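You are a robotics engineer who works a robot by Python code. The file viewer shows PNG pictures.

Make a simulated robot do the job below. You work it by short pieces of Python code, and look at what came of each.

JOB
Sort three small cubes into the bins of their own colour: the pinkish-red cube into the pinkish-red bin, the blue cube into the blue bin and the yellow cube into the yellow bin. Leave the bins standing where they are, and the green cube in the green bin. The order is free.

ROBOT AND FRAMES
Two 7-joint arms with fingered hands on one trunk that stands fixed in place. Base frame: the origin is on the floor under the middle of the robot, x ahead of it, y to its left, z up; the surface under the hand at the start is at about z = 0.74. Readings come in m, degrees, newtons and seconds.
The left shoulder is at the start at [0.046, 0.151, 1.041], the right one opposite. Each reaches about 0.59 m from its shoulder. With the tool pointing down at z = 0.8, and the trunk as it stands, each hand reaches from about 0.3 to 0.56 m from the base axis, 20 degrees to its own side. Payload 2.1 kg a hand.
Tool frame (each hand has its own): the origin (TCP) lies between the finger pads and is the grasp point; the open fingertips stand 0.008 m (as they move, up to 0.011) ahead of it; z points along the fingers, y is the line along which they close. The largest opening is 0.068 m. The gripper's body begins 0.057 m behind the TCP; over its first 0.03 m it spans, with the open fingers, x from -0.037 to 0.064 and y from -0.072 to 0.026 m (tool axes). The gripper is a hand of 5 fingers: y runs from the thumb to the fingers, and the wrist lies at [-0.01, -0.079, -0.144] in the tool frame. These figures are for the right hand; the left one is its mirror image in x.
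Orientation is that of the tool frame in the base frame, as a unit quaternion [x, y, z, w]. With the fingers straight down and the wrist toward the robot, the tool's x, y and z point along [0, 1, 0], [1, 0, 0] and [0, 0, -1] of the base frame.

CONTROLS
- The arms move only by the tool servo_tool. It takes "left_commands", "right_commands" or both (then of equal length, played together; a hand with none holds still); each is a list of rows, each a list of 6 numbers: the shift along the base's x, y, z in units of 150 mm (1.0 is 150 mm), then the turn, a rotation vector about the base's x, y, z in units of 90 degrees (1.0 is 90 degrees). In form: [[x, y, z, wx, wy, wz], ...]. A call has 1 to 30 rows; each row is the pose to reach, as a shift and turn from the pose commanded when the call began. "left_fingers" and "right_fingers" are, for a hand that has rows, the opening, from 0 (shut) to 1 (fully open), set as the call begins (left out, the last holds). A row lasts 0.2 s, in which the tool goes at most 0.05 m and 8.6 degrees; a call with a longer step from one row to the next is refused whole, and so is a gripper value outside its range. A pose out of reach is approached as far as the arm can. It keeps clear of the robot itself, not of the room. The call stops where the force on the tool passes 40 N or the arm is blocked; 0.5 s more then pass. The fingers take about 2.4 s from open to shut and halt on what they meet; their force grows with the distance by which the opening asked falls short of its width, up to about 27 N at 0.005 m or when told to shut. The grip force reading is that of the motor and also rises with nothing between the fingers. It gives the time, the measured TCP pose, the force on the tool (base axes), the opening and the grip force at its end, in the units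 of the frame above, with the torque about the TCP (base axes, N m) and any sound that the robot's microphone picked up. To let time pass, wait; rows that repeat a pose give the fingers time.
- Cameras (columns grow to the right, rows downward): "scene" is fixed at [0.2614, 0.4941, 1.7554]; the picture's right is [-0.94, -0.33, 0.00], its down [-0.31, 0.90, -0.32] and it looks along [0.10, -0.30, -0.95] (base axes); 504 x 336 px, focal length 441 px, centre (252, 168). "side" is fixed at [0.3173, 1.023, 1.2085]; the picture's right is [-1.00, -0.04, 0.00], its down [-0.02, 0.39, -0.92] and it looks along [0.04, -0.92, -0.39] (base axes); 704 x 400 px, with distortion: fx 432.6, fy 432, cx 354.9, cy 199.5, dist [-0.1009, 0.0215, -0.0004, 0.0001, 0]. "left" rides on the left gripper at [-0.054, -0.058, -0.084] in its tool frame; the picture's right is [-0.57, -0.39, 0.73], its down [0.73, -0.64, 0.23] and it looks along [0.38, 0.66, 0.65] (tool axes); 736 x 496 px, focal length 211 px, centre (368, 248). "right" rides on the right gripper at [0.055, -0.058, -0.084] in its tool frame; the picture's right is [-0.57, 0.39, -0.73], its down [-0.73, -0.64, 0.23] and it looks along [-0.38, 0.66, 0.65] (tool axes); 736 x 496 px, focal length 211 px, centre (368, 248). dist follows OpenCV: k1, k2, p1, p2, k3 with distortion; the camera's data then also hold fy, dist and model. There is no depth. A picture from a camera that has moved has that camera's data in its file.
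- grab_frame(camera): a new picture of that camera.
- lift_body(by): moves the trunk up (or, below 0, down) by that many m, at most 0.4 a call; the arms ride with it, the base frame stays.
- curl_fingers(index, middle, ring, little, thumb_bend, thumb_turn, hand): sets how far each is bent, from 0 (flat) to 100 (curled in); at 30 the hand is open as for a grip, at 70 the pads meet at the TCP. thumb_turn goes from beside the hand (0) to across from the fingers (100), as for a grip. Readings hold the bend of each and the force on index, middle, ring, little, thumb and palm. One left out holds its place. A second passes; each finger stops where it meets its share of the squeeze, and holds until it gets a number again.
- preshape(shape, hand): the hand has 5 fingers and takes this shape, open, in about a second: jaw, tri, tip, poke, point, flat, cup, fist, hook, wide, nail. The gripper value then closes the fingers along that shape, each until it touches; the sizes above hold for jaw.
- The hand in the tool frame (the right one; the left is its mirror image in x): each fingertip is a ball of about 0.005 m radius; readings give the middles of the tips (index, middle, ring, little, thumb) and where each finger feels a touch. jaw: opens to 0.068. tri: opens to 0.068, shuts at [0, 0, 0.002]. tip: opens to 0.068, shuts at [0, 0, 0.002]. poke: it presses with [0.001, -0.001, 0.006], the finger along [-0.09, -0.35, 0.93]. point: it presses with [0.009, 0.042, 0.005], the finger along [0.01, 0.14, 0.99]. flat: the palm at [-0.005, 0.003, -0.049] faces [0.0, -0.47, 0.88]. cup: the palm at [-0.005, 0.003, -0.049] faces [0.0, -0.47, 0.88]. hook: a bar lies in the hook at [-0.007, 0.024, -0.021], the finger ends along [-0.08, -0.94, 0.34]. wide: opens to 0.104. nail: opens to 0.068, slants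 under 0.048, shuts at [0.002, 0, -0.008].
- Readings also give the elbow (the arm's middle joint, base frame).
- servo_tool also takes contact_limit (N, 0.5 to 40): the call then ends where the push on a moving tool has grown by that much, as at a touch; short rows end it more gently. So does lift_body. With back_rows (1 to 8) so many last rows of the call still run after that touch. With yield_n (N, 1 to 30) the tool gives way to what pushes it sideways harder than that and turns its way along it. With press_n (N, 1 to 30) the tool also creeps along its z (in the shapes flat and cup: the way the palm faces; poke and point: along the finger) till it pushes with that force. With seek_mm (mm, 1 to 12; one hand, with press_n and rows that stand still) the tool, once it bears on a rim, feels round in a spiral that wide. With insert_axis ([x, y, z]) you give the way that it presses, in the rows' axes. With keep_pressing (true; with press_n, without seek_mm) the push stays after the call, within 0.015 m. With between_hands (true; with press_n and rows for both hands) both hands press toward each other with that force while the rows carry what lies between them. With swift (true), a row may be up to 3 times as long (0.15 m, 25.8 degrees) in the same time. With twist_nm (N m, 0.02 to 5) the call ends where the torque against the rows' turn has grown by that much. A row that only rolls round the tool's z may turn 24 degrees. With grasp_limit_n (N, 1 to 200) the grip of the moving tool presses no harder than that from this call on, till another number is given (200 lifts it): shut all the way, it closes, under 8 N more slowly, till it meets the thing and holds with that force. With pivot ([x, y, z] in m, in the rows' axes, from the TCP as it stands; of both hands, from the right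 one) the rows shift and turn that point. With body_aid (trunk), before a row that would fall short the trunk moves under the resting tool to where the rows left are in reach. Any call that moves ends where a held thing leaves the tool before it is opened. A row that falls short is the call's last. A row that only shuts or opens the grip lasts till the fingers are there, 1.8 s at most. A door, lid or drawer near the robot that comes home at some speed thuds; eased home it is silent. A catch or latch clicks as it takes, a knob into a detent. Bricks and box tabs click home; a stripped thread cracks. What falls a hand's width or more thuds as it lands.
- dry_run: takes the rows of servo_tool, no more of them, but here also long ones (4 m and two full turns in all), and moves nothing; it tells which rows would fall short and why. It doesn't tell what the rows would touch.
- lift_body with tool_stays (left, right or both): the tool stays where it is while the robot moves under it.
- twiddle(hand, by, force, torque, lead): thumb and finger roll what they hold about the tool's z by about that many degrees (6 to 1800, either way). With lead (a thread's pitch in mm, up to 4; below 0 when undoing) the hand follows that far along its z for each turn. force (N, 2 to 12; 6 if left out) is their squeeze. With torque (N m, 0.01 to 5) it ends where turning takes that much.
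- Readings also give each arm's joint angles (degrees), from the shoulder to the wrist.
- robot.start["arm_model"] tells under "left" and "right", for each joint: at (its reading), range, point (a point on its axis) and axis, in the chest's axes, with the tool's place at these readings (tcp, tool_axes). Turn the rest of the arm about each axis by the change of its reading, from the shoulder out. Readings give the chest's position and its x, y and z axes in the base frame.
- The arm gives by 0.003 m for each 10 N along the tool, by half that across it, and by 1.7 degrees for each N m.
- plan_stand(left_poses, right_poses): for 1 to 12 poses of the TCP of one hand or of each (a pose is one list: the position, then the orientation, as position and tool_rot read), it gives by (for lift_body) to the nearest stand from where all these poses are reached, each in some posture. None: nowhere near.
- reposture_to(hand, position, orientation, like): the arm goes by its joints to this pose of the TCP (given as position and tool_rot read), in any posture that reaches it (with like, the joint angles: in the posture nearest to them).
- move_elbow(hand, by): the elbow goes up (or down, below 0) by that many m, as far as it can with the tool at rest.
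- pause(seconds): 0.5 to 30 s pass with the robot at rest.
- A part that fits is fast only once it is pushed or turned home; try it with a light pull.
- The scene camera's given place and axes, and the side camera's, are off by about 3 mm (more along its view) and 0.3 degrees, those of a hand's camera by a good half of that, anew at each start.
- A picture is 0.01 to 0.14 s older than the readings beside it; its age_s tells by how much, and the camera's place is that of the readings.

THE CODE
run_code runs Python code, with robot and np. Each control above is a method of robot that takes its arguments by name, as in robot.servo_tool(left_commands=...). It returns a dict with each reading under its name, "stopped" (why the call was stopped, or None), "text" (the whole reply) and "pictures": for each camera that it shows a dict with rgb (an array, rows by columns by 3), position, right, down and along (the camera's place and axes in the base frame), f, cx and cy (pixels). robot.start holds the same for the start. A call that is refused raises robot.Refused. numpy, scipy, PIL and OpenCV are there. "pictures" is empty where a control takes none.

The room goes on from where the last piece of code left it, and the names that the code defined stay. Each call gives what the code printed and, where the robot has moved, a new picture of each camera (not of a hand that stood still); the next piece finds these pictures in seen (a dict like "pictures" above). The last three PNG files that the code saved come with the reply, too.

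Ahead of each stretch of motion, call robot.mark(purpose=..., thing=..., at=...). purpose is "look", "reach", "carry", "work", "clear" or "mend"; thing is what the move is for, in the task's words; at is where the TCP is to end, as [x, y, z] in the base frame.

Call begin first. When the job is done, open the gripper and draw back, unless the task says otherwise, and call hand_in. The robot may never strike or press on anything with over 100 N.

Request:
begin()

```text
The code runs in /workdir/runs/start0.
clock: 0.0
left_position: [0.2223, 0.3435, 1.0772]
left_tool_rot: [0.707, 0.707, -0.001, -0.001]
left_wrist_force: [-0.1, -0.1, 0.5]
left_moment: [0.0, -0.01, -0.01]
left_gripper_width: 0.0675
left_gripper_force: 0.0
left_shape: jaw
left_bend: [30.0, 30.0, 30.0, 30.0, 30.0, 97.0]
left_finger forces: [0.0, 0.0, 0.1, 0.0, 0.1, 0.0]
left_fingertips: [[-0.0031, 0.0383, 0.002], [0.0064, 0.0395, 0.003], [0.0172, 0.0389, -0.0003], [0.028, 0.0375, -0.013], [0.0001, -0.0386, 0.0014]]
left_joint angles: [-18.7, 83.9, 89.0, 109.0, 96.2, -115.8, 14.3]
left_elbow: [0.0481, 0.3707, 1.043]
right_position: [0.4017, 0.0528, 1.0811]
right_tool_rot: [0.706, 0.708, -0.002, 0.0]
right_wrist_force: [0.8, 0.7, -0.6]
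right_moment: [0.03, 0.01, -0.04]
right_gripper_width: 0.0678
right_gripper_force: 0.0
right_shape: jaw
right_bend: [30.0, 30.0, 30.0, 30.0, 30.0, 97.0]
right_finger forces: [0.0, 0.0, 0.1, 0.1, 0.1, 0.0]
right_fingertips: [[0.0036, 0.0383, 0.002], [-0.0065, 0.0395, 0.0023], [-0.0176, 0.0392, -0.0004], [-0.0269, 0.0366, -0.0121], [0.0001, -0.0387, 0.0018]]
right_joint angles: [122.0, 0.0, -74.7, 65.3, -107.3, 98.5, -117.7]
right_elbow: [0.2424, -0.1276, 1.1376]
trunk travel left (down, up): [-0.282, 0.622]
chest position: [0.03, 0.0025, 1.0439]
chest axes: [[0.9926, 0.0001, -0.1211], [-0.0004, 1.0, -0.0024], [0.1211, 0.0024, 0.9926]]
at 0 s; pictures: scene, right, left, side
```

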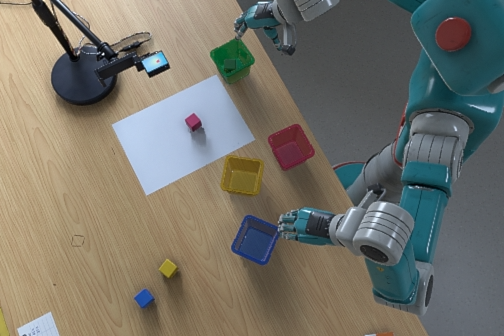

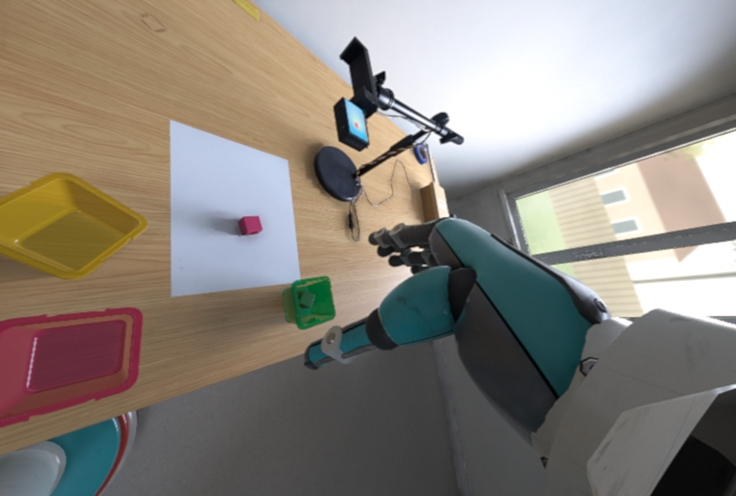

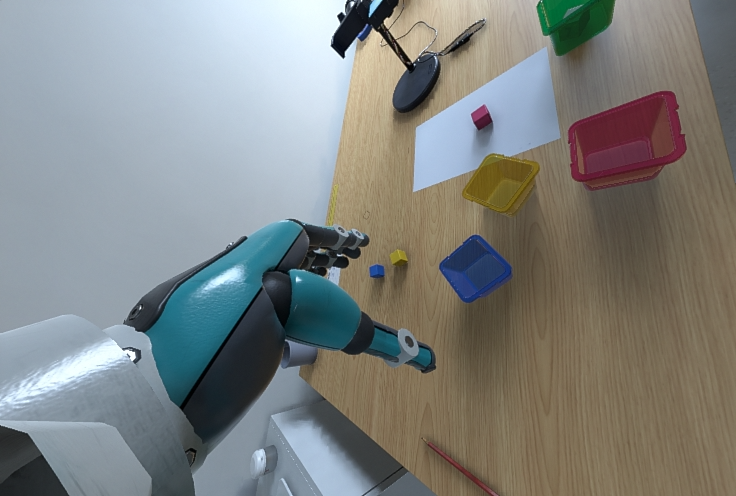

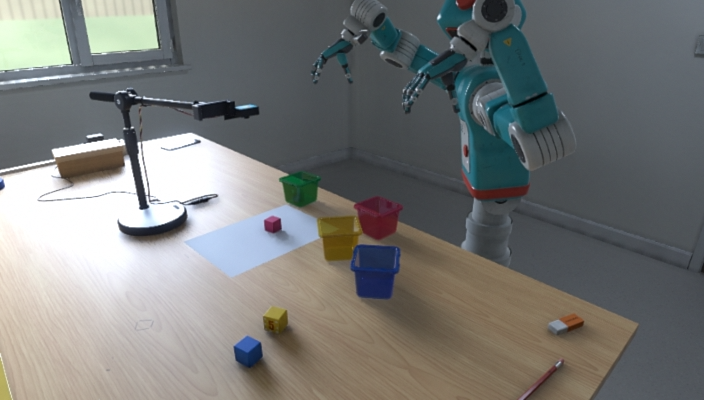

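```python
import cv2, json
from PIL import Image
S=robot.start
print(S.keys())
P=S['pictures']
for k,v in P.items():
    print(k,{a:(b if a!='rgb' else b.shape) for a,b in v.items()})
print(json.dumps(S['arm_model'],default=str))
def crop(pic,box,s,name):
    im=Image.fromarray(pic['rgb']).crop(box)
    im=im.resize((im.width*s,im.height*s),Image.BICUBIC); im.save(name)
crop(P['scene'],(100,20,340,330),4,'a.png')
crop(P['side'],(170,80,430,380),4,'b.png')
crop(P['left'],(340,0,700,320),3,'c.png')
```

```text
dict_keys(['stopped', 'text', 'clock', 'left_position', 'left_tool_rot', 'left_wrist_force', 'left_moment', 'left_gripper_width', 'left_gripper_force', 'left_shape', 'left_bend', 'left_finger forces', 'left_fingertips', 'left_joint angles', 'left_elbow', 'right_position', 'right_tool_rot', 'right_wrist_force', 'right_moment', 'right_gripper_width', 'right_gripper_force', 'right_shape', 'right_bend', 'right_finger forces', 'right_fingertips', 'right_joint angles', 'right_elbow', 'trunk travel left (down, up)', 'chest position', 'chest axes', 'pictures', 'arm_model'])
scene {'position': array([0.2614, 0.4941, 1.7554]), 'right': array([-0.9446, -0.3281,  0.    ]), 'down': array([-0.3114,  0.8964, -0.3154]), 'along': array([ 0.1035, -0.2979, -0.949 ]), 'f': 440.9, 'cx': 252.0, 'cy': 168.0, 'age_s': 0.027, 'rgb': (336, 504, 3)}
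right {'position': array([0.3437, 0.1082, 1.1656]), 'right': array([ 0.389 , -0.5658,  0.727 ]), 'down': array([-0.6395, -0.7339, -0.2289]), 'along': array([ 0.6631, -0.3759, -0.6473]), 'f': 210.9, 'cx': 368.0, 'cy': 248.0, 'age_s': 0.025, 'rgb': (496, 736, 3)}
left {'position': array([0.1638, 0.2897, 1.1638]), 'right': array([-0.3873, -0.5684, -0.7259]), 'down': array([-0.641,  0.732, -0.231]), 'along': array([ 0.6626,  0.3758, -0.6479]), 'f': 210.9, 'cx': 368.0, 'cy': 248.0, 'age_s': 0.02, 'rgb': (496, 736, 3)}
side {'position': array([0.3173, 1.023 , 1.2085]), 'right': array([-0.9993, -0.0387,  0.    ]), 'down': array([-0.0152,  0.3924, -0.9197]), 'along': array([ 0.0356, -0.919 , -0.3927]), 'f': 432.6, 'cx': 354.9, 'cy': 199.5, 'fy': 432.0, 'dist': array([-1.009e-01,  2.150e-02, -4.000e-04,  1.000e-04,  0.000e+00]), 'model': 'radial', 'age_s': 0.025, 'rgb': (400, 704, 3)}
{"left": {"at": [-18.66, 83.92, 89.03, 109.02, 96.18, -115.8, 14.3], "range": [[-66.0, 170.0], [-23.0, 147.0], [-147.0, 147.0], [2.0, 144.0], [-164.0, 164.0], [-115.0, 115.0], [-172.0, 172.0]], "point": [[0.016, 0.0892, 0.0001], [0.016, 0.1484, 0.0003], [0.0138, 0.2135, -0.0062], [0.017, 0.3682, 0.0026], [0.0398, 0.3784, 0.0673], [0.0841, 0.3474, 0.1932], [0.1224, 0.3476, 0.1537]], "axis": [[0.0003, -1.0, -0.0024], [0.9486, 0.001, -0.3164], [0.0338, -0.9946, 0.0982], [0.9432, -0.0007, -0.3323], [-0.3235, 0.226, -0.9189], [-0.1768, -0.9684, -0.1759], [-0.6961, -0.0033, 0.718]], "slides": [false, false, false, false, false, false, false], "tcp": [0.1806, 0.3381, 0.0603], "tool_axes": [[-0.0006, 1.0, 0.0041], [0.9923, 0.0001, 0.1238], [0.1238, 0.0041, -0.9923]]}, "right": {"at": [121.96, 0.04, -74.68, 65.29, -107.33, 98.45, -117.67], "range": [[-66.0, 170.0], [-23.0, 147.0], [-147.0, 147.0], [2.0, 144.0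], [-164.0, 164.0], [-115.0, 115.0], [-172.0, 172.0]], "point": [[0.0161, -0.0941, -0.0003], [0.0161, -0.1533, -0.0005], [0.0715, -0.1534, 0.0344], [0.1974, -0.1292, 0.1216], [0.233, -0.083, 0.1591], [0.264, 0.0369, 0.2178], [0.3022, 0.0371, 0.1783]], "axis": [[0.0003, -1.0, -0.0024], [0.5326, 0.0021, -0.8464], [0.8464, -0.0016, 0.5326], [-0.5137, -0.2663, 0.8156], [0.2262, 0.875, 0.4281], [-0.637, 0.4654, -0.6146], [0.6957, 0.0037, -0.7183]], "slides": [false, false, false, false, false, false, false], "tcp": [0.3603, 0.0474, 0.0848], "tool_axes": [[-0.0017, 1.0, 0.0035], [0.9924, 0.0012, 0.1233], [0.1233, 0.0037, -0.9924]]}}
at 0 s; pictures: a.png, b.png, c.png
```

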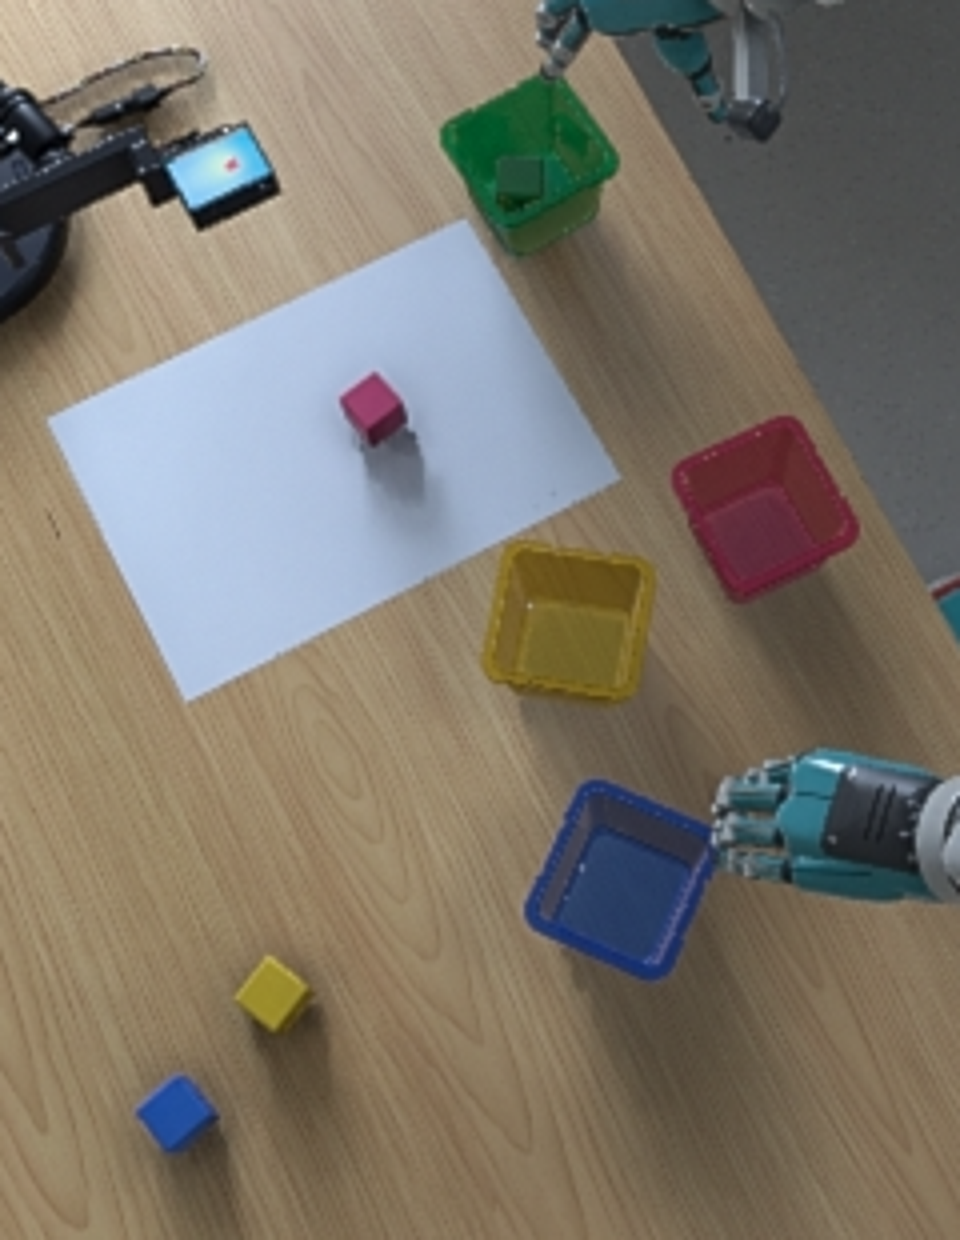

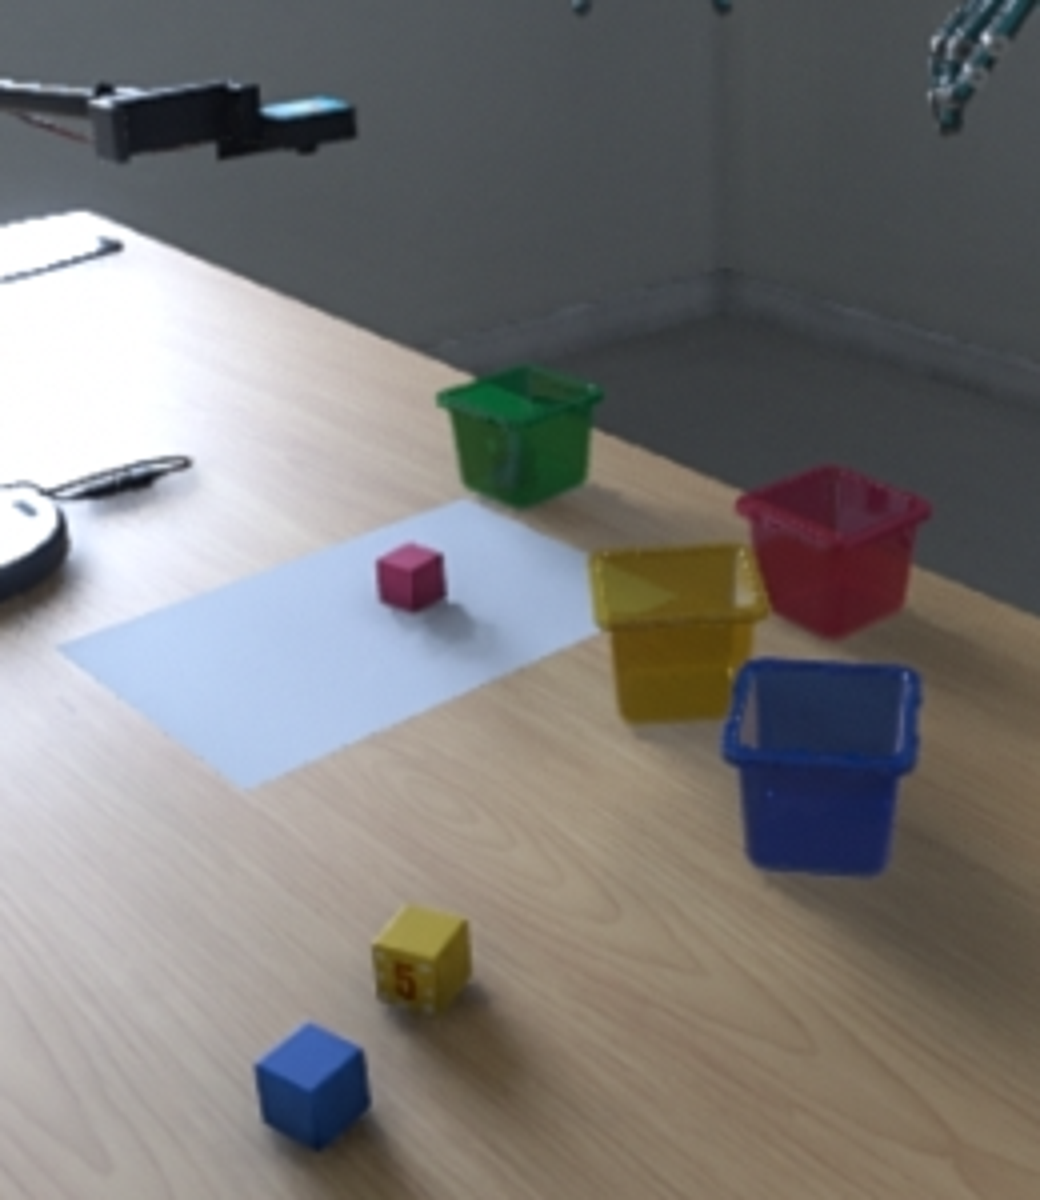

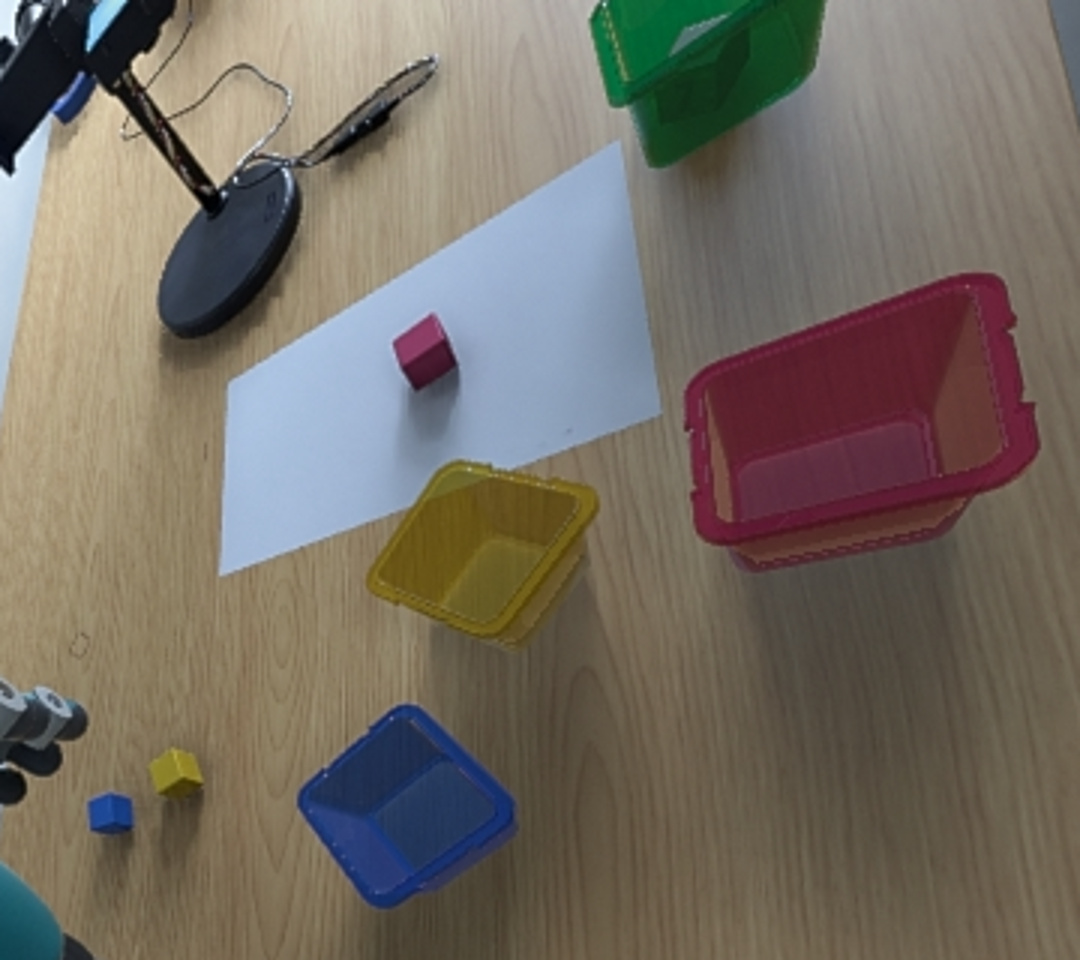

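```python
from scipy.spatial.transform import Rotation as R, Slerp
from scipy.optimize import least_squares
def ray(pic,uv):
    uv=np.array(uv,float)
    fy=pic.get('fy',pic['f'])
    if 'dist' in pic:
        K=np.array([[pic['f'],0,pic['cx']],[0,fy,pic['cy']],[0,0,1]])
        x,y=cv2.undistortPoints(uv.reshape(1,1,2),K,np.array(pic['dist']))[0,0]
    else:
        x=(uv[0]-pic['cx'])/pic['f']; y=(uv[1]-pic['cy'])/fy
    d=pic['along']+x*pic['right']+y*pic['down']
    return np.array(pic['position']),d/np.linalg.norm(d)
def proj(pic,p):
    d=np.atleast_2d(p)-pic['position']
    z=d@pic['along']; x=d@pic['right']/z; y=d@pic['down']/z
    if 'dist' in pic:
        k1,k2,p1,p2,k3=pic['dist']; r2=x*x+y*y; s=1+k1*r2+k2*r2**2+k3*r2**3
        x,y=x*s+2*p1*x*y+p2*(r2+2*x*x), y*s+p1*(r2+2*y*y)+2*p2*x*y
    return np.stack([pic['cx']+pic['f']*x,pic['cy']+pic.get('fy',pic['f'])*y],1)
def onz(pic,uv,z):
    o,d=ray(pic,uv); return o+d*(z-o[2])/d[2]
def tri(obs):
    A=np.zeros((3,3));b=np.zeros(3);rs=[]
    for pic,uv in obs:
        o,d=ray(pic,uv);M=np.eye(3)-np.outer(d,d);A+=M;b+=M@o;rs.append((o,M))
    p=np.linalg.solve(A,b)
    return p,[round(float(np.linalg.norm(M@(p-o))),4) for o,M in rs]
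np.set_printoptions(precision=4,suppress=True)
A=lambda x,y:(P['scene'],(100+x/4,20+y/4))
B=lambda x,y:(P['side'],(170+x/4,80+y/4))
C=lambda x,y:(P['left'],(340+x/3,y/3))
D=lambda x,y:(P['right'],(x,y))
print('paper',tri([A(188,702),B(248,790),C(220,575),D(170,120)]))
print('paper',tri([A(48,419),B(58,649),C(229,382),D(288,160)]))
print('paper',tri([A(466,218),B(468,499),C(619,140)]))
print('paper',tri([A(620,479),C(661,413),D(171.5,296.5)]))
print('red top',tri([A(372,400),B(411,556),C(417,339)]))
print('yel top',tri([A(272,994),B(421,930),C(170,766)]))
print('blu top',tri([A(176,1114),B(311,1057),C(106,811)]))
print('cam head',tri([A(220,168),B(305,107),D(350,124)]))
def tiles(items,name,s=12,h=20):
    out=[]
    for row in items:
        r=[]
        for pic,p in row:
            u,v=np.round(proj(pic,p)[0]).astype(int)
            print((u-h,v-h),end=' ')
            r.append(np.array(Image.fromarray(pic['rgb']).crop((u-h,v-h,u+h,v+h)).resize((2*h*s,2*h*s),Image.BICUBIC)))
        print()
        out.append(np.hstack(r))
    Image.fromarray(np.vstack(out)).save(name)
```

```text
paper (array([0.5867, 0.3226, 0.7413]), [0.0017, 0.0027, 0.003, 0.0013])
paper (array([0.7421, 0.1829, 0.7407]), [0.0009, 0.0047, 0.003, 0.0025])
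paper (array([ 0.5441, -0.0357,  0.7405]), [0.0012, 0.0036, 0.0035])
paper (array([0.3903, 0.1039, 0.7439]), [0.0016, 0.0011, 0.0011])
red top (array([0.5468, 0.1161, 0.7704]), [0.0015, 0.0026, 0.0033])
yel top (array([0.469 , 0.4618, 0.7676]), [0.003, 0.0009, 0.0037])
blu top (array([0.4935, 0.538 , 0.7664]), [0.0023, 0.0005, 0.0019])
cam head (array([0.5792, 0.1312, 1.034 ]), [0.0017, 0.0014, 0.0029])
at 0 s; pictures: none, as the robot has not moved
```

```python
def avg(cam,n=6):
    ps=[robot.grab_frame(camera=cam)['pictures'][cam] for _ in range(n)]
    p=dict(ps[0]); p['rgb']=np.mean([q['rgb'].astype(float) for q in ps],0).round().astype(np.uint8); return p
Q={c:avg(c) for c in ['scene','side','left','right']}
cs={'red':[0.547,0.116,0.756],'yel':[0.469,0.462,0.756],'blu':[0.4935,0.538,0.756]}
tiles([[(Q[c],np.array(p)) for c in ['scene','side','left']] for p in cs.values()],'a.png',s=10,h=20)
```

```text
(np.int64(173), np.int64(102)) (np.int64(253), np.int64(203)) (np.int64(463), np.int64(98)) 
(np.int64(148), np.int64(248)) (np.int64(255), np.int64(298)) (np.int64(380), np.int64(238)) 
(np.int64(125), np.int64(278)) (np.int64(229), np.int64(330)) (np.int64(358), np.int64(252))
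at 0 s; pictures: a.png
```

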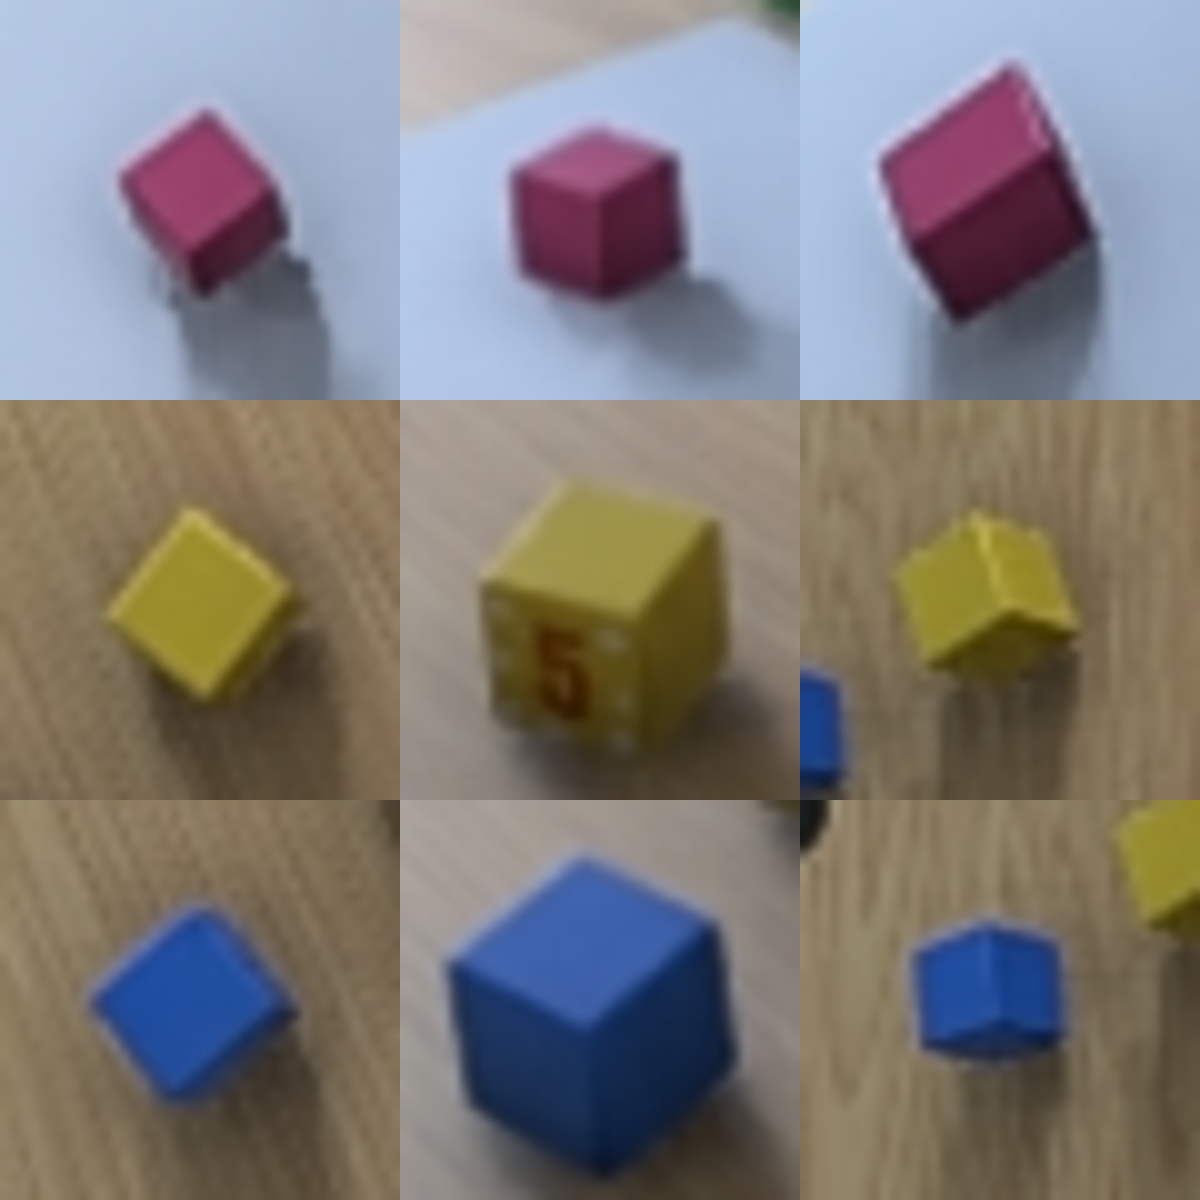

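```python
org={'red':[(173,102),(253,203),(463,98)],'yel':[(148,248),(255,298),(380,238)],'blu':[(125,278),(229,330),(358,252)]}
tops={'red':[[(208,106),(276,185),(187,257),(117,181)],[(598,122),(680,152),(600,196),(510,168)],[(1015,58),(1053,143),(915,243),(877,163)]],
'yel':[[(190,503),(295,590),(208,704),(104,615)],[(572,478),(722,515),(638,618),(478,580)],[(975,510),(1005,607),(925,667),(892,572)]],
'blu':[[(200,900),(280,1010),(168,1105),(88,1000)],[(582,852),(722,922),(587,1030),(445,960)],[(988,918),(998,1020),(922,1048),(912,948)]]}
for k in tops:
    for j,c in enumerate(['scene','side','left']):
        i=list(tops).index(k)
        pts=np.array([onz(Q[c],(org[k][j][0]+(x-400*j)/10,org[k][j][1]+(y-400*i)/10),0.770) for x,y in tops[k][j]])
        e=np.roll(pts,-1,0)-pts
        ang=np.degrees(np.arctan2(e[:,1],e[:,0]))%90
        print(k,c,pts.mean(0),np.linalg.norm(e,axis=1),ang.round(0))
# bins rim corners
print('blue',[tri(o) for o in [[A(589,775),B(742,656),C(405,697)],[A(522,918),B(720,762),C(293,803)],[A(662,986),B(917,768),C(380,915)],[B(922,664),C(522,815)]]])
print('yel',[tri(o) for o in [[A(506,538),B(588,549),C(452,456)],[A(480,682),B(594,625),C(362,587)],[A(635,702),B(771,616),C(497,643)],[A(660,558),B(752,541),C(604,491)]]])
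print('red',[tri(o) for o in [[A(667,470),B(732,502),C(685,382)],[A(735,600),B(836,545),C(697,548)],[A(864,535),B(937,508),C(1043,475)],[A(793,410),B(833,462),C(1000,263)]]])
crop(Q['side'],(80,70,280,250),5,'a.png')
crop(Q['scene'],(20,0,200,120),6,'b.png')
crop(Q['right'],(290,20,480,220),5,'c.png')
```

```text
red scene [0.5461 0.1161 0.77  ] [0.0275 0.0283 0.027  0.0294] [59. 62. 61. 62.]
red side [0.545  0.1203 0.77  ] [0.0277 0.0278 0.0279 0.0301] [56. 60. 60. 59.]
red left [0.5506 0.115  0.77  ] [0.0271 0.028  0.027  0.0291] [61. 62. 63. 62.]
yel scene [0.4668 0.4637 0.77  ] [0.0306 0.03   0.0305 0.0298] [71. 73. 71. 73.]
yel side [0.4672 0.4662 0.77  ] [0.0278 0.028  0.0286 0.0288] [72. 72. 74. 71.]
yel left [0.4717 0.4652 0.77  ] [0.0279 0.0276 0.0287 0.0294] [72. 77. 75. 75.]
blu scene [0.4922 0.5394 0.77  ] [0.0296 0.0297 0.0286 0.0305] [59. 60. 60. 62.]
blu side [0.4932 0.5413 0.77  ] [0.0283 0.0274 0.0277 0.0282] [61. 59. 62. 60.]
blu left [0.497  0.5397 0.77  ] [0.0285 0.0289 0.0289 0.0296] [62. 62. 63. 61.]
blue [(array([0.3431, 0.3011, 0.8094]), [0.0035, 0.0016, 0.0026]), (array([0.3496, 0.3879, 0.8056]), [0.0037, 0.0018, 0.0028]), (array([0.2668, 0.3942, 0.8072]), [0.0008, 0.0009, 0.0016]), (array([0.26  , 0.3092, 0.8101]), [0.0008, 0.0008])]
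yel [(array([0.4315, 0.1844, 0.8077]), [0.001, 0.0006, 0.0013]), (array([0.4175, 0.2689, 0.8067]), [0.0026, 0.0013, 0.002]), (array([0.3313, 0.2524, 0.8051]), [0.0017, 0.0008, 0.0017]), (array([0.345 , 0.1705, 0.8091]), [0.0028, 0.0024, 0.0036])]
red [(array([0.3577, 0.1163, 0.8071]), [0.0017, 0.0013, 0.002]), (array([0.2972, 0.1785, 0.8096]), [0.0019, 0.0009, 0.0011]), (array([0.2388, 0.1153, 0.804 ]), [0.0015, 0.0005, 0.0011]), (array([0.2996, 0.0552, 0.8074]), [0.0007, 0.0016, 0.0019])]
at 0 s; pictures: a.png, b.png, c.png
```

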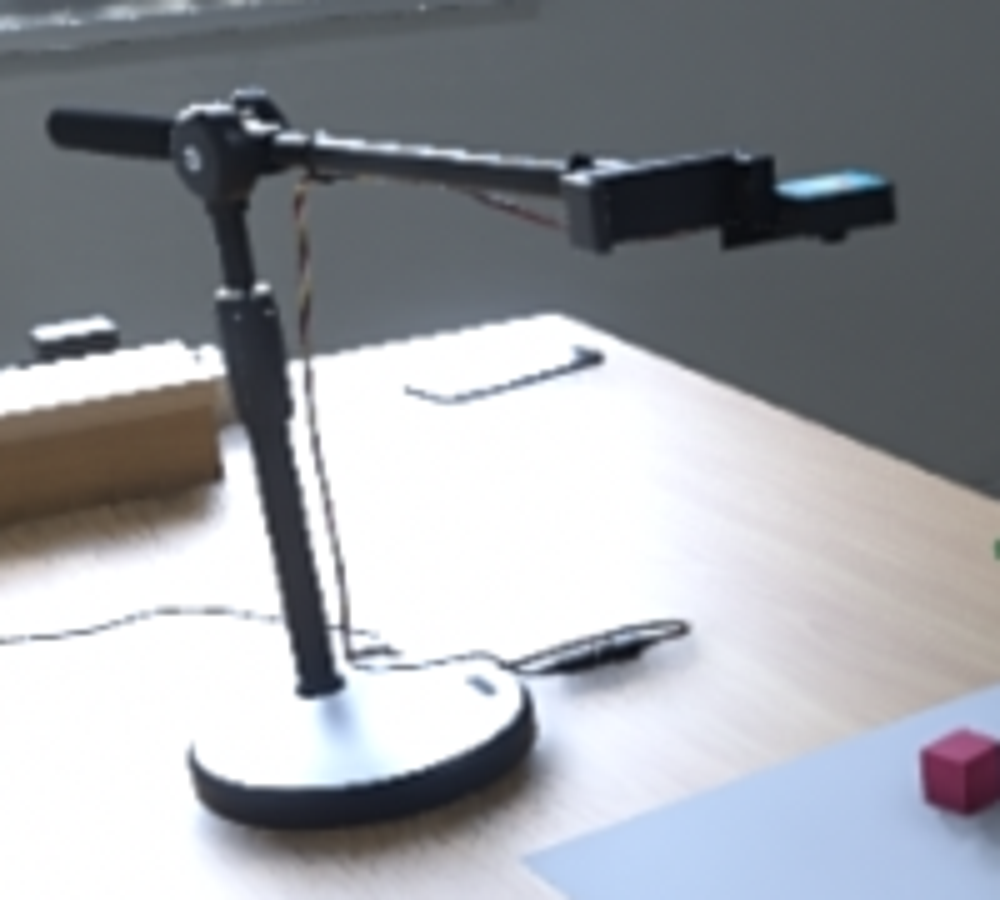

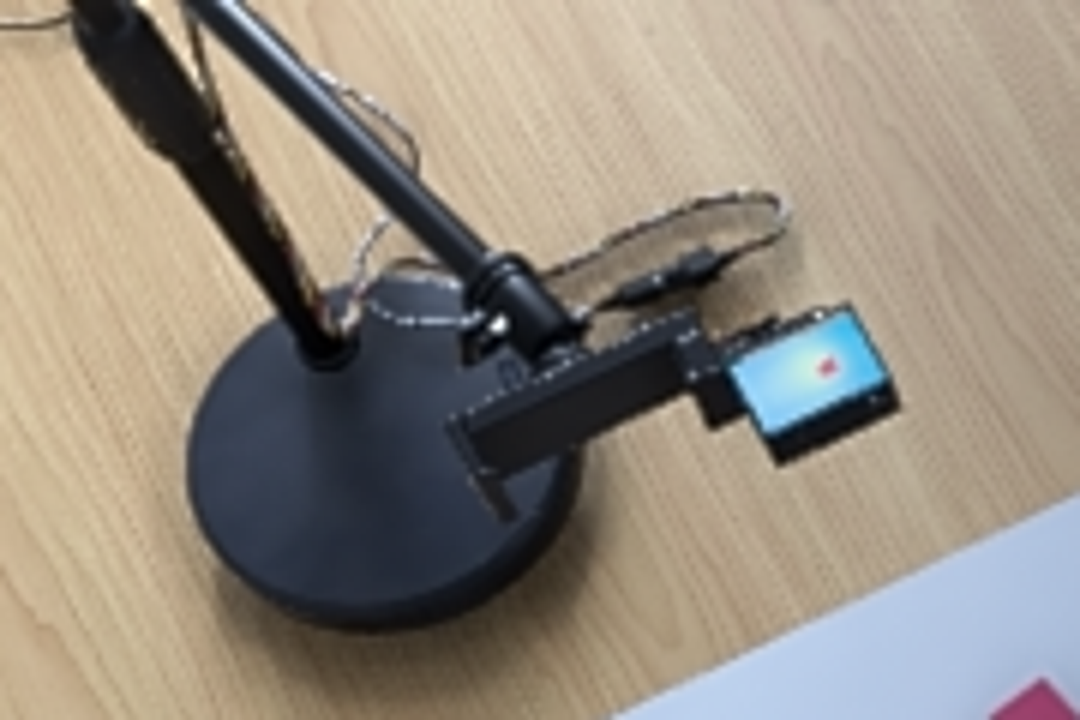

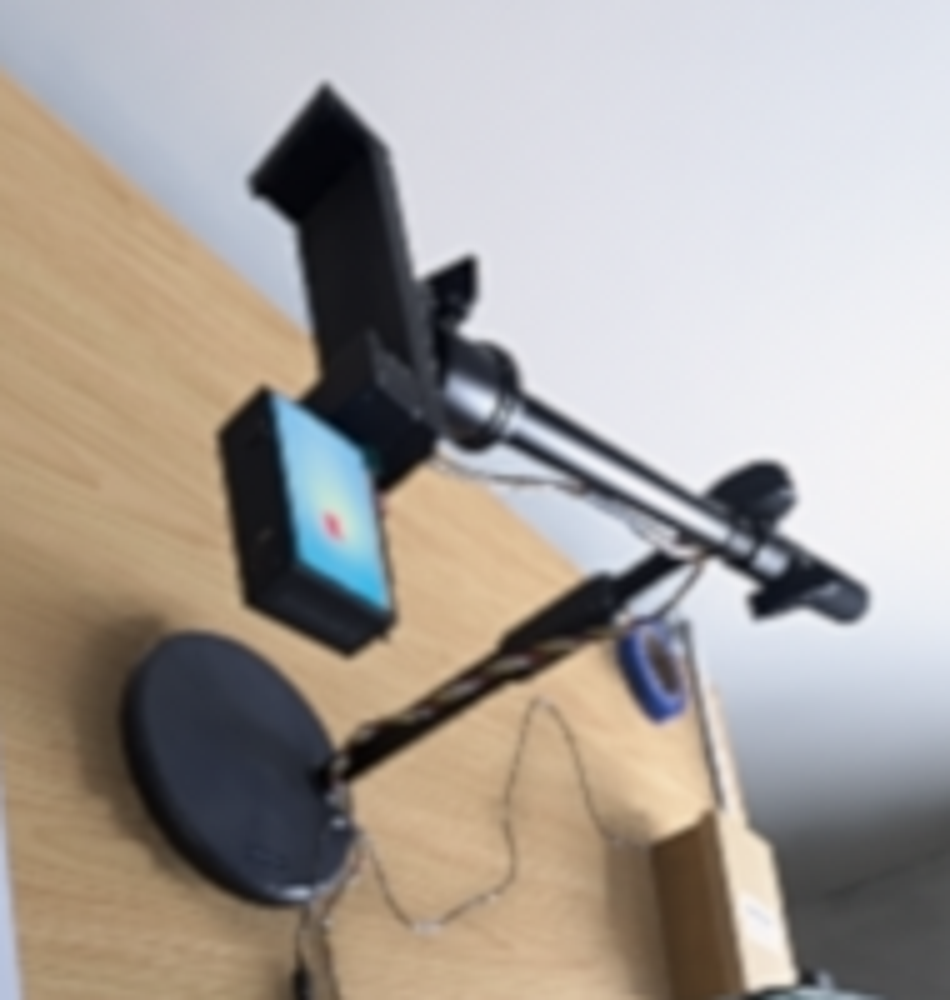

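```python
R0=R.from_matrix(np.array([[0,1,0],[1,0,0],[0,0,-1]]).T)
def ori(yaw,tilt=0,roll=0):
    # yaw: heading of tool y; tilt>0: fingers point outward (along heading)
    return R.from_euler('z',yaw,degrees=True)*R.from_euler('x',roll,degrees=True)*R.from_euler('y',-tilt,degrees=True)*R0
def pose(p,r): return [float(a) for a in list(p)+list(r.as_quat())]
print(ori(0,20).as_matrix())
cube={'red':np.array([0.5475,0.1165,0.755]),'yel':np.array([0.4685,0.4645,0.755]),'blu':np.array([0.494,0.540,0.755])}
binc={'blu':np.array([0.305,0.348,0.807]),'yel':np.array([0.381,0.219,0.807]),'red':np.array([0.298,0.116,0.807])}
for k,yaws in [('blu',[60.5,-29.5]),('yel',[72.5,-17.5]),('red',[61,-29])]:
    for y in yaws:
        for t in [0,15,30]:
            r=robot.plan_stand(left_poses=[pose(cube[k],ori(y,t))])
            print('L',k,y,t,r['text'][:250].replace('\n',' | '))
for y in [61,-29]:
    for t in [0,15,30]:
        r=robot.plan_stand(right_poses=[pose(cube['red'],ori(y,t))])
        print('R red',y,t,r['text'][:250].replace('\n',' | '))
crop(Q['side'],(295,0,415,100),9,'a.png')
crop(Q['side'],(380,0,600,290),4,'b.png')
```

```text
[[ 0.      0.9397  0.342 ]
 [ 1.      0.      0.    ]
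 [ 0.      0.342  -0.9397]]
L blu 60.5 0 by: None
L blu 60.5 15 by: None
L blu 60.5 30 by: None
L blu -29.5 0 by: None
L blu -29.5 15 by: None
L blu -29.5 30 by: None
L yel 72.5 0 by: None
L yel 72.5 15 by: None
L yel 72.5 30 by: -0.2
L yel -17.5 0 by: None
L yel -17.5 15 by: None
L yel -17.5 30 by: None
L red 61 0 by: None
L red 61 15 by: None
L red 61 30 by: None
L red -29 0 by: None
L red -29 15 by: -0.2
L red -29 30 by: -0.2
R red 61 0 by: None
R red 61 15 by: None
R red 61 30 by: None
R red -29 0 by: None
R red -29 15 by: None
R red -29 30 by: None
at 0 s; pictures: scene, side, a.png, b.png
```

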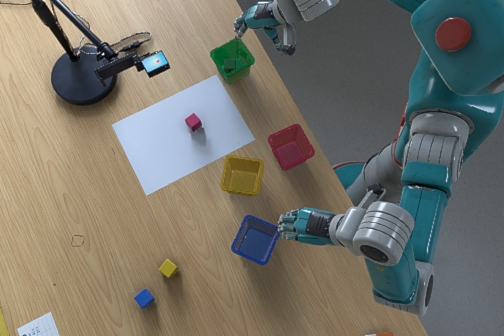

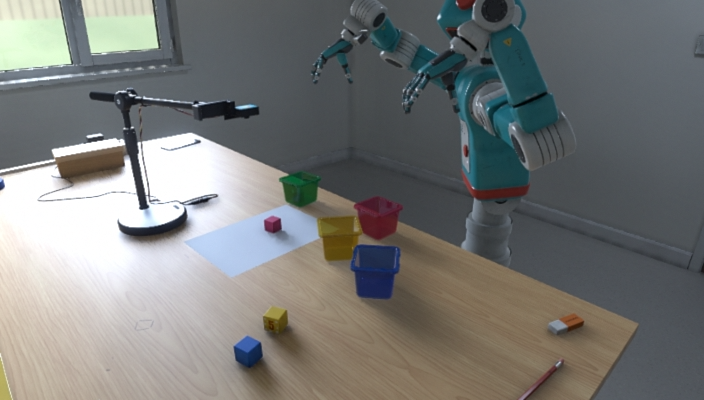

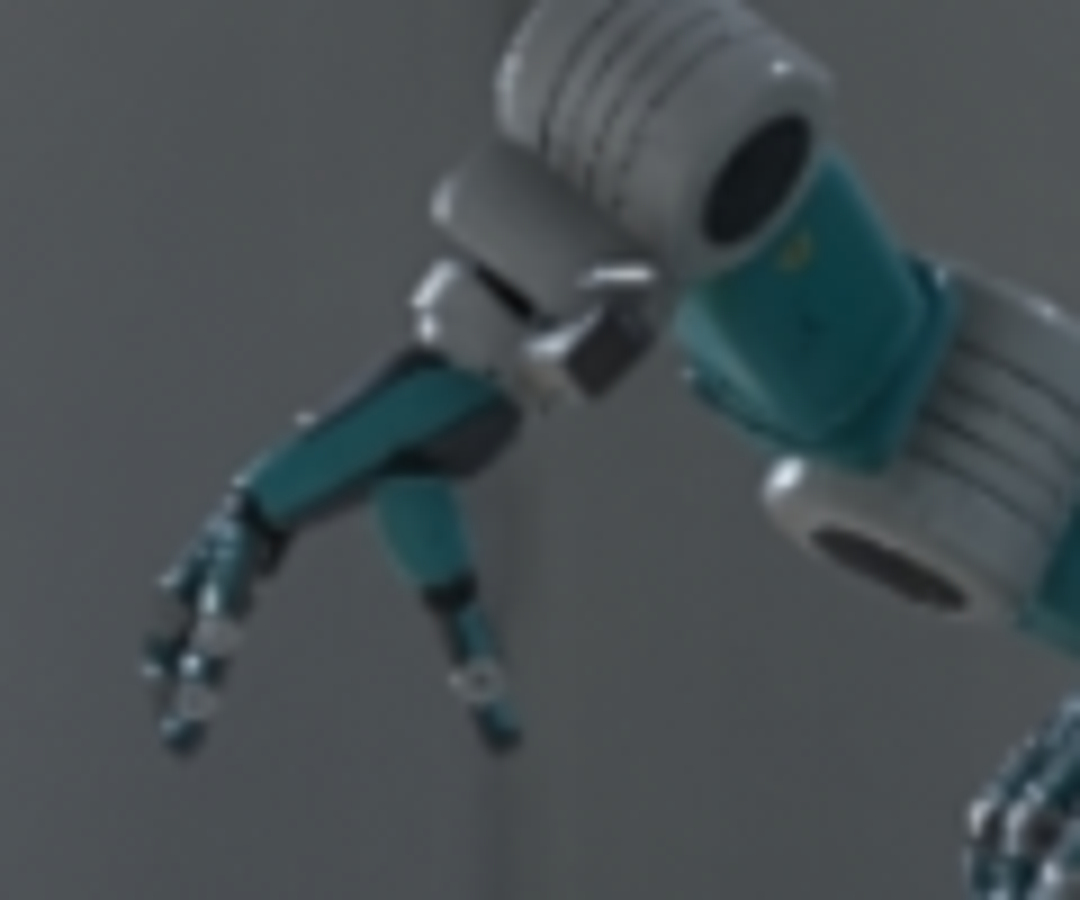

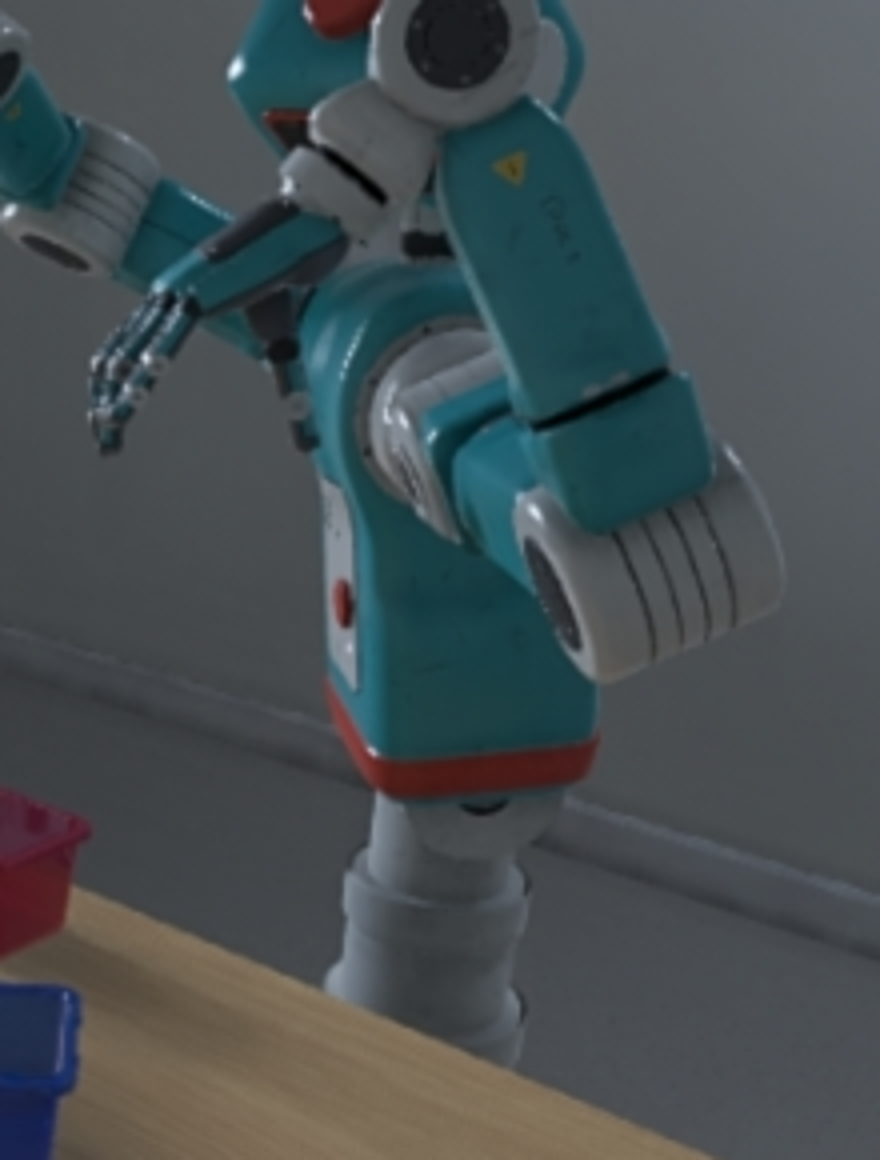

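```python
import time
t0=time.time()
for y in [41,50,60.5]:
    for t in [30,45,60]:
        r=robot.plan_stand(left_poses=[pose(cube['blu'],ori(y,t))])
        print('L blu',y,t,r['text'][:250].replace('\n',' | '))
print(time.time()-t0)
st={'left':(np.array(S['left_position']),R.from_quat(S['left_tool_rot'])),'right':(np.array(S['right_position']),R.from_quat(S['right_tool_rot']))}
def row(h,p,r):
    p0,r0=st[h]
    return [float(a) for a in list((np.array(p)-p0)/0.15)+list((r*r0.inv()).as_rotvec()/(np.pi/2))]
for k,y,t in [('blu',45,45),('yel',72.5,30),('red',-29,15)]:
    r=robot.dry_run(left_commands=[row('left',cube[k]+[0,0,0.1],ori(y,t)),row('left',cube[k],ori(y,t))])
    print(k,r['text']); print({a:b for a,b in r.items() if a not in('text','pictures')})
```

```text
L blu 41 30 by: None
L blu 41 45 by: None
L blu 41 60 by: None
L blu 50 30 by: None
L blu 50 45 by: None
L blu 50 60 by: None
L blu 60.5 30 by: None
L blu 60.5 45 by: None
L blu 60.5 60 by: None
0.9902908802032471
blu left hand would fall short: row 1, 2 (row 1: joint 1 at its end (1 is at the shoulder); short by 0.061 m and 10.0 degrees; the last pose is in reach with the trunk moved by -0.15 m; with body_aid the robot looks for a place from which the rows are in reach)
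left fingertips at the last pose, as now bent (base frame): [[0.514, 0.556, 0.782], [0.507, 0.564, 0.782], [0.498, 0.571, 0.784], [0.483, 0.57, 0.792], [0.472, 0.52, 0.728]]
{'stopped': None, 'left hand would fall short': 'row 1, 2 (row 1: joint 1 at its end (1 is at the shoulder); short by 0.061 m and 10.0 degrees; the last pose is in reach with the trunk moved by -0.15 m; with body_aid the robot looks for a place from which the rows are in reach)', 'left fingertips at the last pose, as now bent (base frame)': [[0.514, 0.556, 0.782], [0.507, 0.564, 0.782], [0.498, 0.571, 0.784], [0.483, 0.57, 0.792], [0.472, 0.52, 0.728]]}
yel left hand would fall short: row 1, 2 (row 1: joint 1, 2 at its end (1 is at the shoulder); short by 0.024 m and 5.0 degrees; the last pose is in reach with the trunk moved by -0.15 m; with body_aid the robot looks for a place from which the rows are in reach)
left fingertips at the last pose, as now bent (base frame): [[0.48, 0.494, 0.774], [0.47, 0.499, 0.774], [0.459, 0.501, 0.776], [0.447, 0.496, 0.786], [0.456, 0.431, 0.736]]
{'stopped': None, 'left hand would fall short': 'row 1, 2 (row 1: joint 1, 2 at its end (1 is at the shoulder); short by 0.024 m and 5.0 degrees; the last pose is in reach with the trunk moved by -0.15 m; with body_aid the robot looks for a place from which the rows are in reach)', 'left fingertips at the last pose, as now bent (base frame)': [[0.48, 0.494, 0.774], [0.47, 0.499, 0.774], [0.459, 0.501, 0.776], [0.447, 0.496, 0.786], [0.456, 0.431, 0.736]]}
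red left hand would fall short: row 1, 2 (row 1: joint 1, 2 at its end (1 is at the shoulder); short by 0.051 m and 3.0 degrees; the last pose is in reach with the trunk moved by -0.15 m; with body_aid the robot looks for a place from which the rows are in reach)
left fingertips at the last pose, as now bent (base frame): [[0.575, 0.093, 0.765], [0.582, 0.102, 0.764], [0.586, 0.112, 0.767], [0.587, 0.124, 0.779], [0.512, 0.133, 0.745]]
{'stopped': None, 'left hand would fall short': 'row 1, 2 (row 1: joint 1, 2 at its end (1 is at the shoulder); short by 0.051 m and 3.0 degrees; the last pose is in reach with the trunk moved by -0.15 m; with body_aid the robot looks for a place from which the rows are in reach)', 'left fingertips at the last pose, as now bent (base frame)': [[0.575, 0.093, 0.765], [0.582, 0.102, 0.764], [0.586, 0.112, 0.767], [0.587, 0.124, 0.779], [0.512, 0.133, 0.745]]}
at 0 s; pictures: scene, side
```

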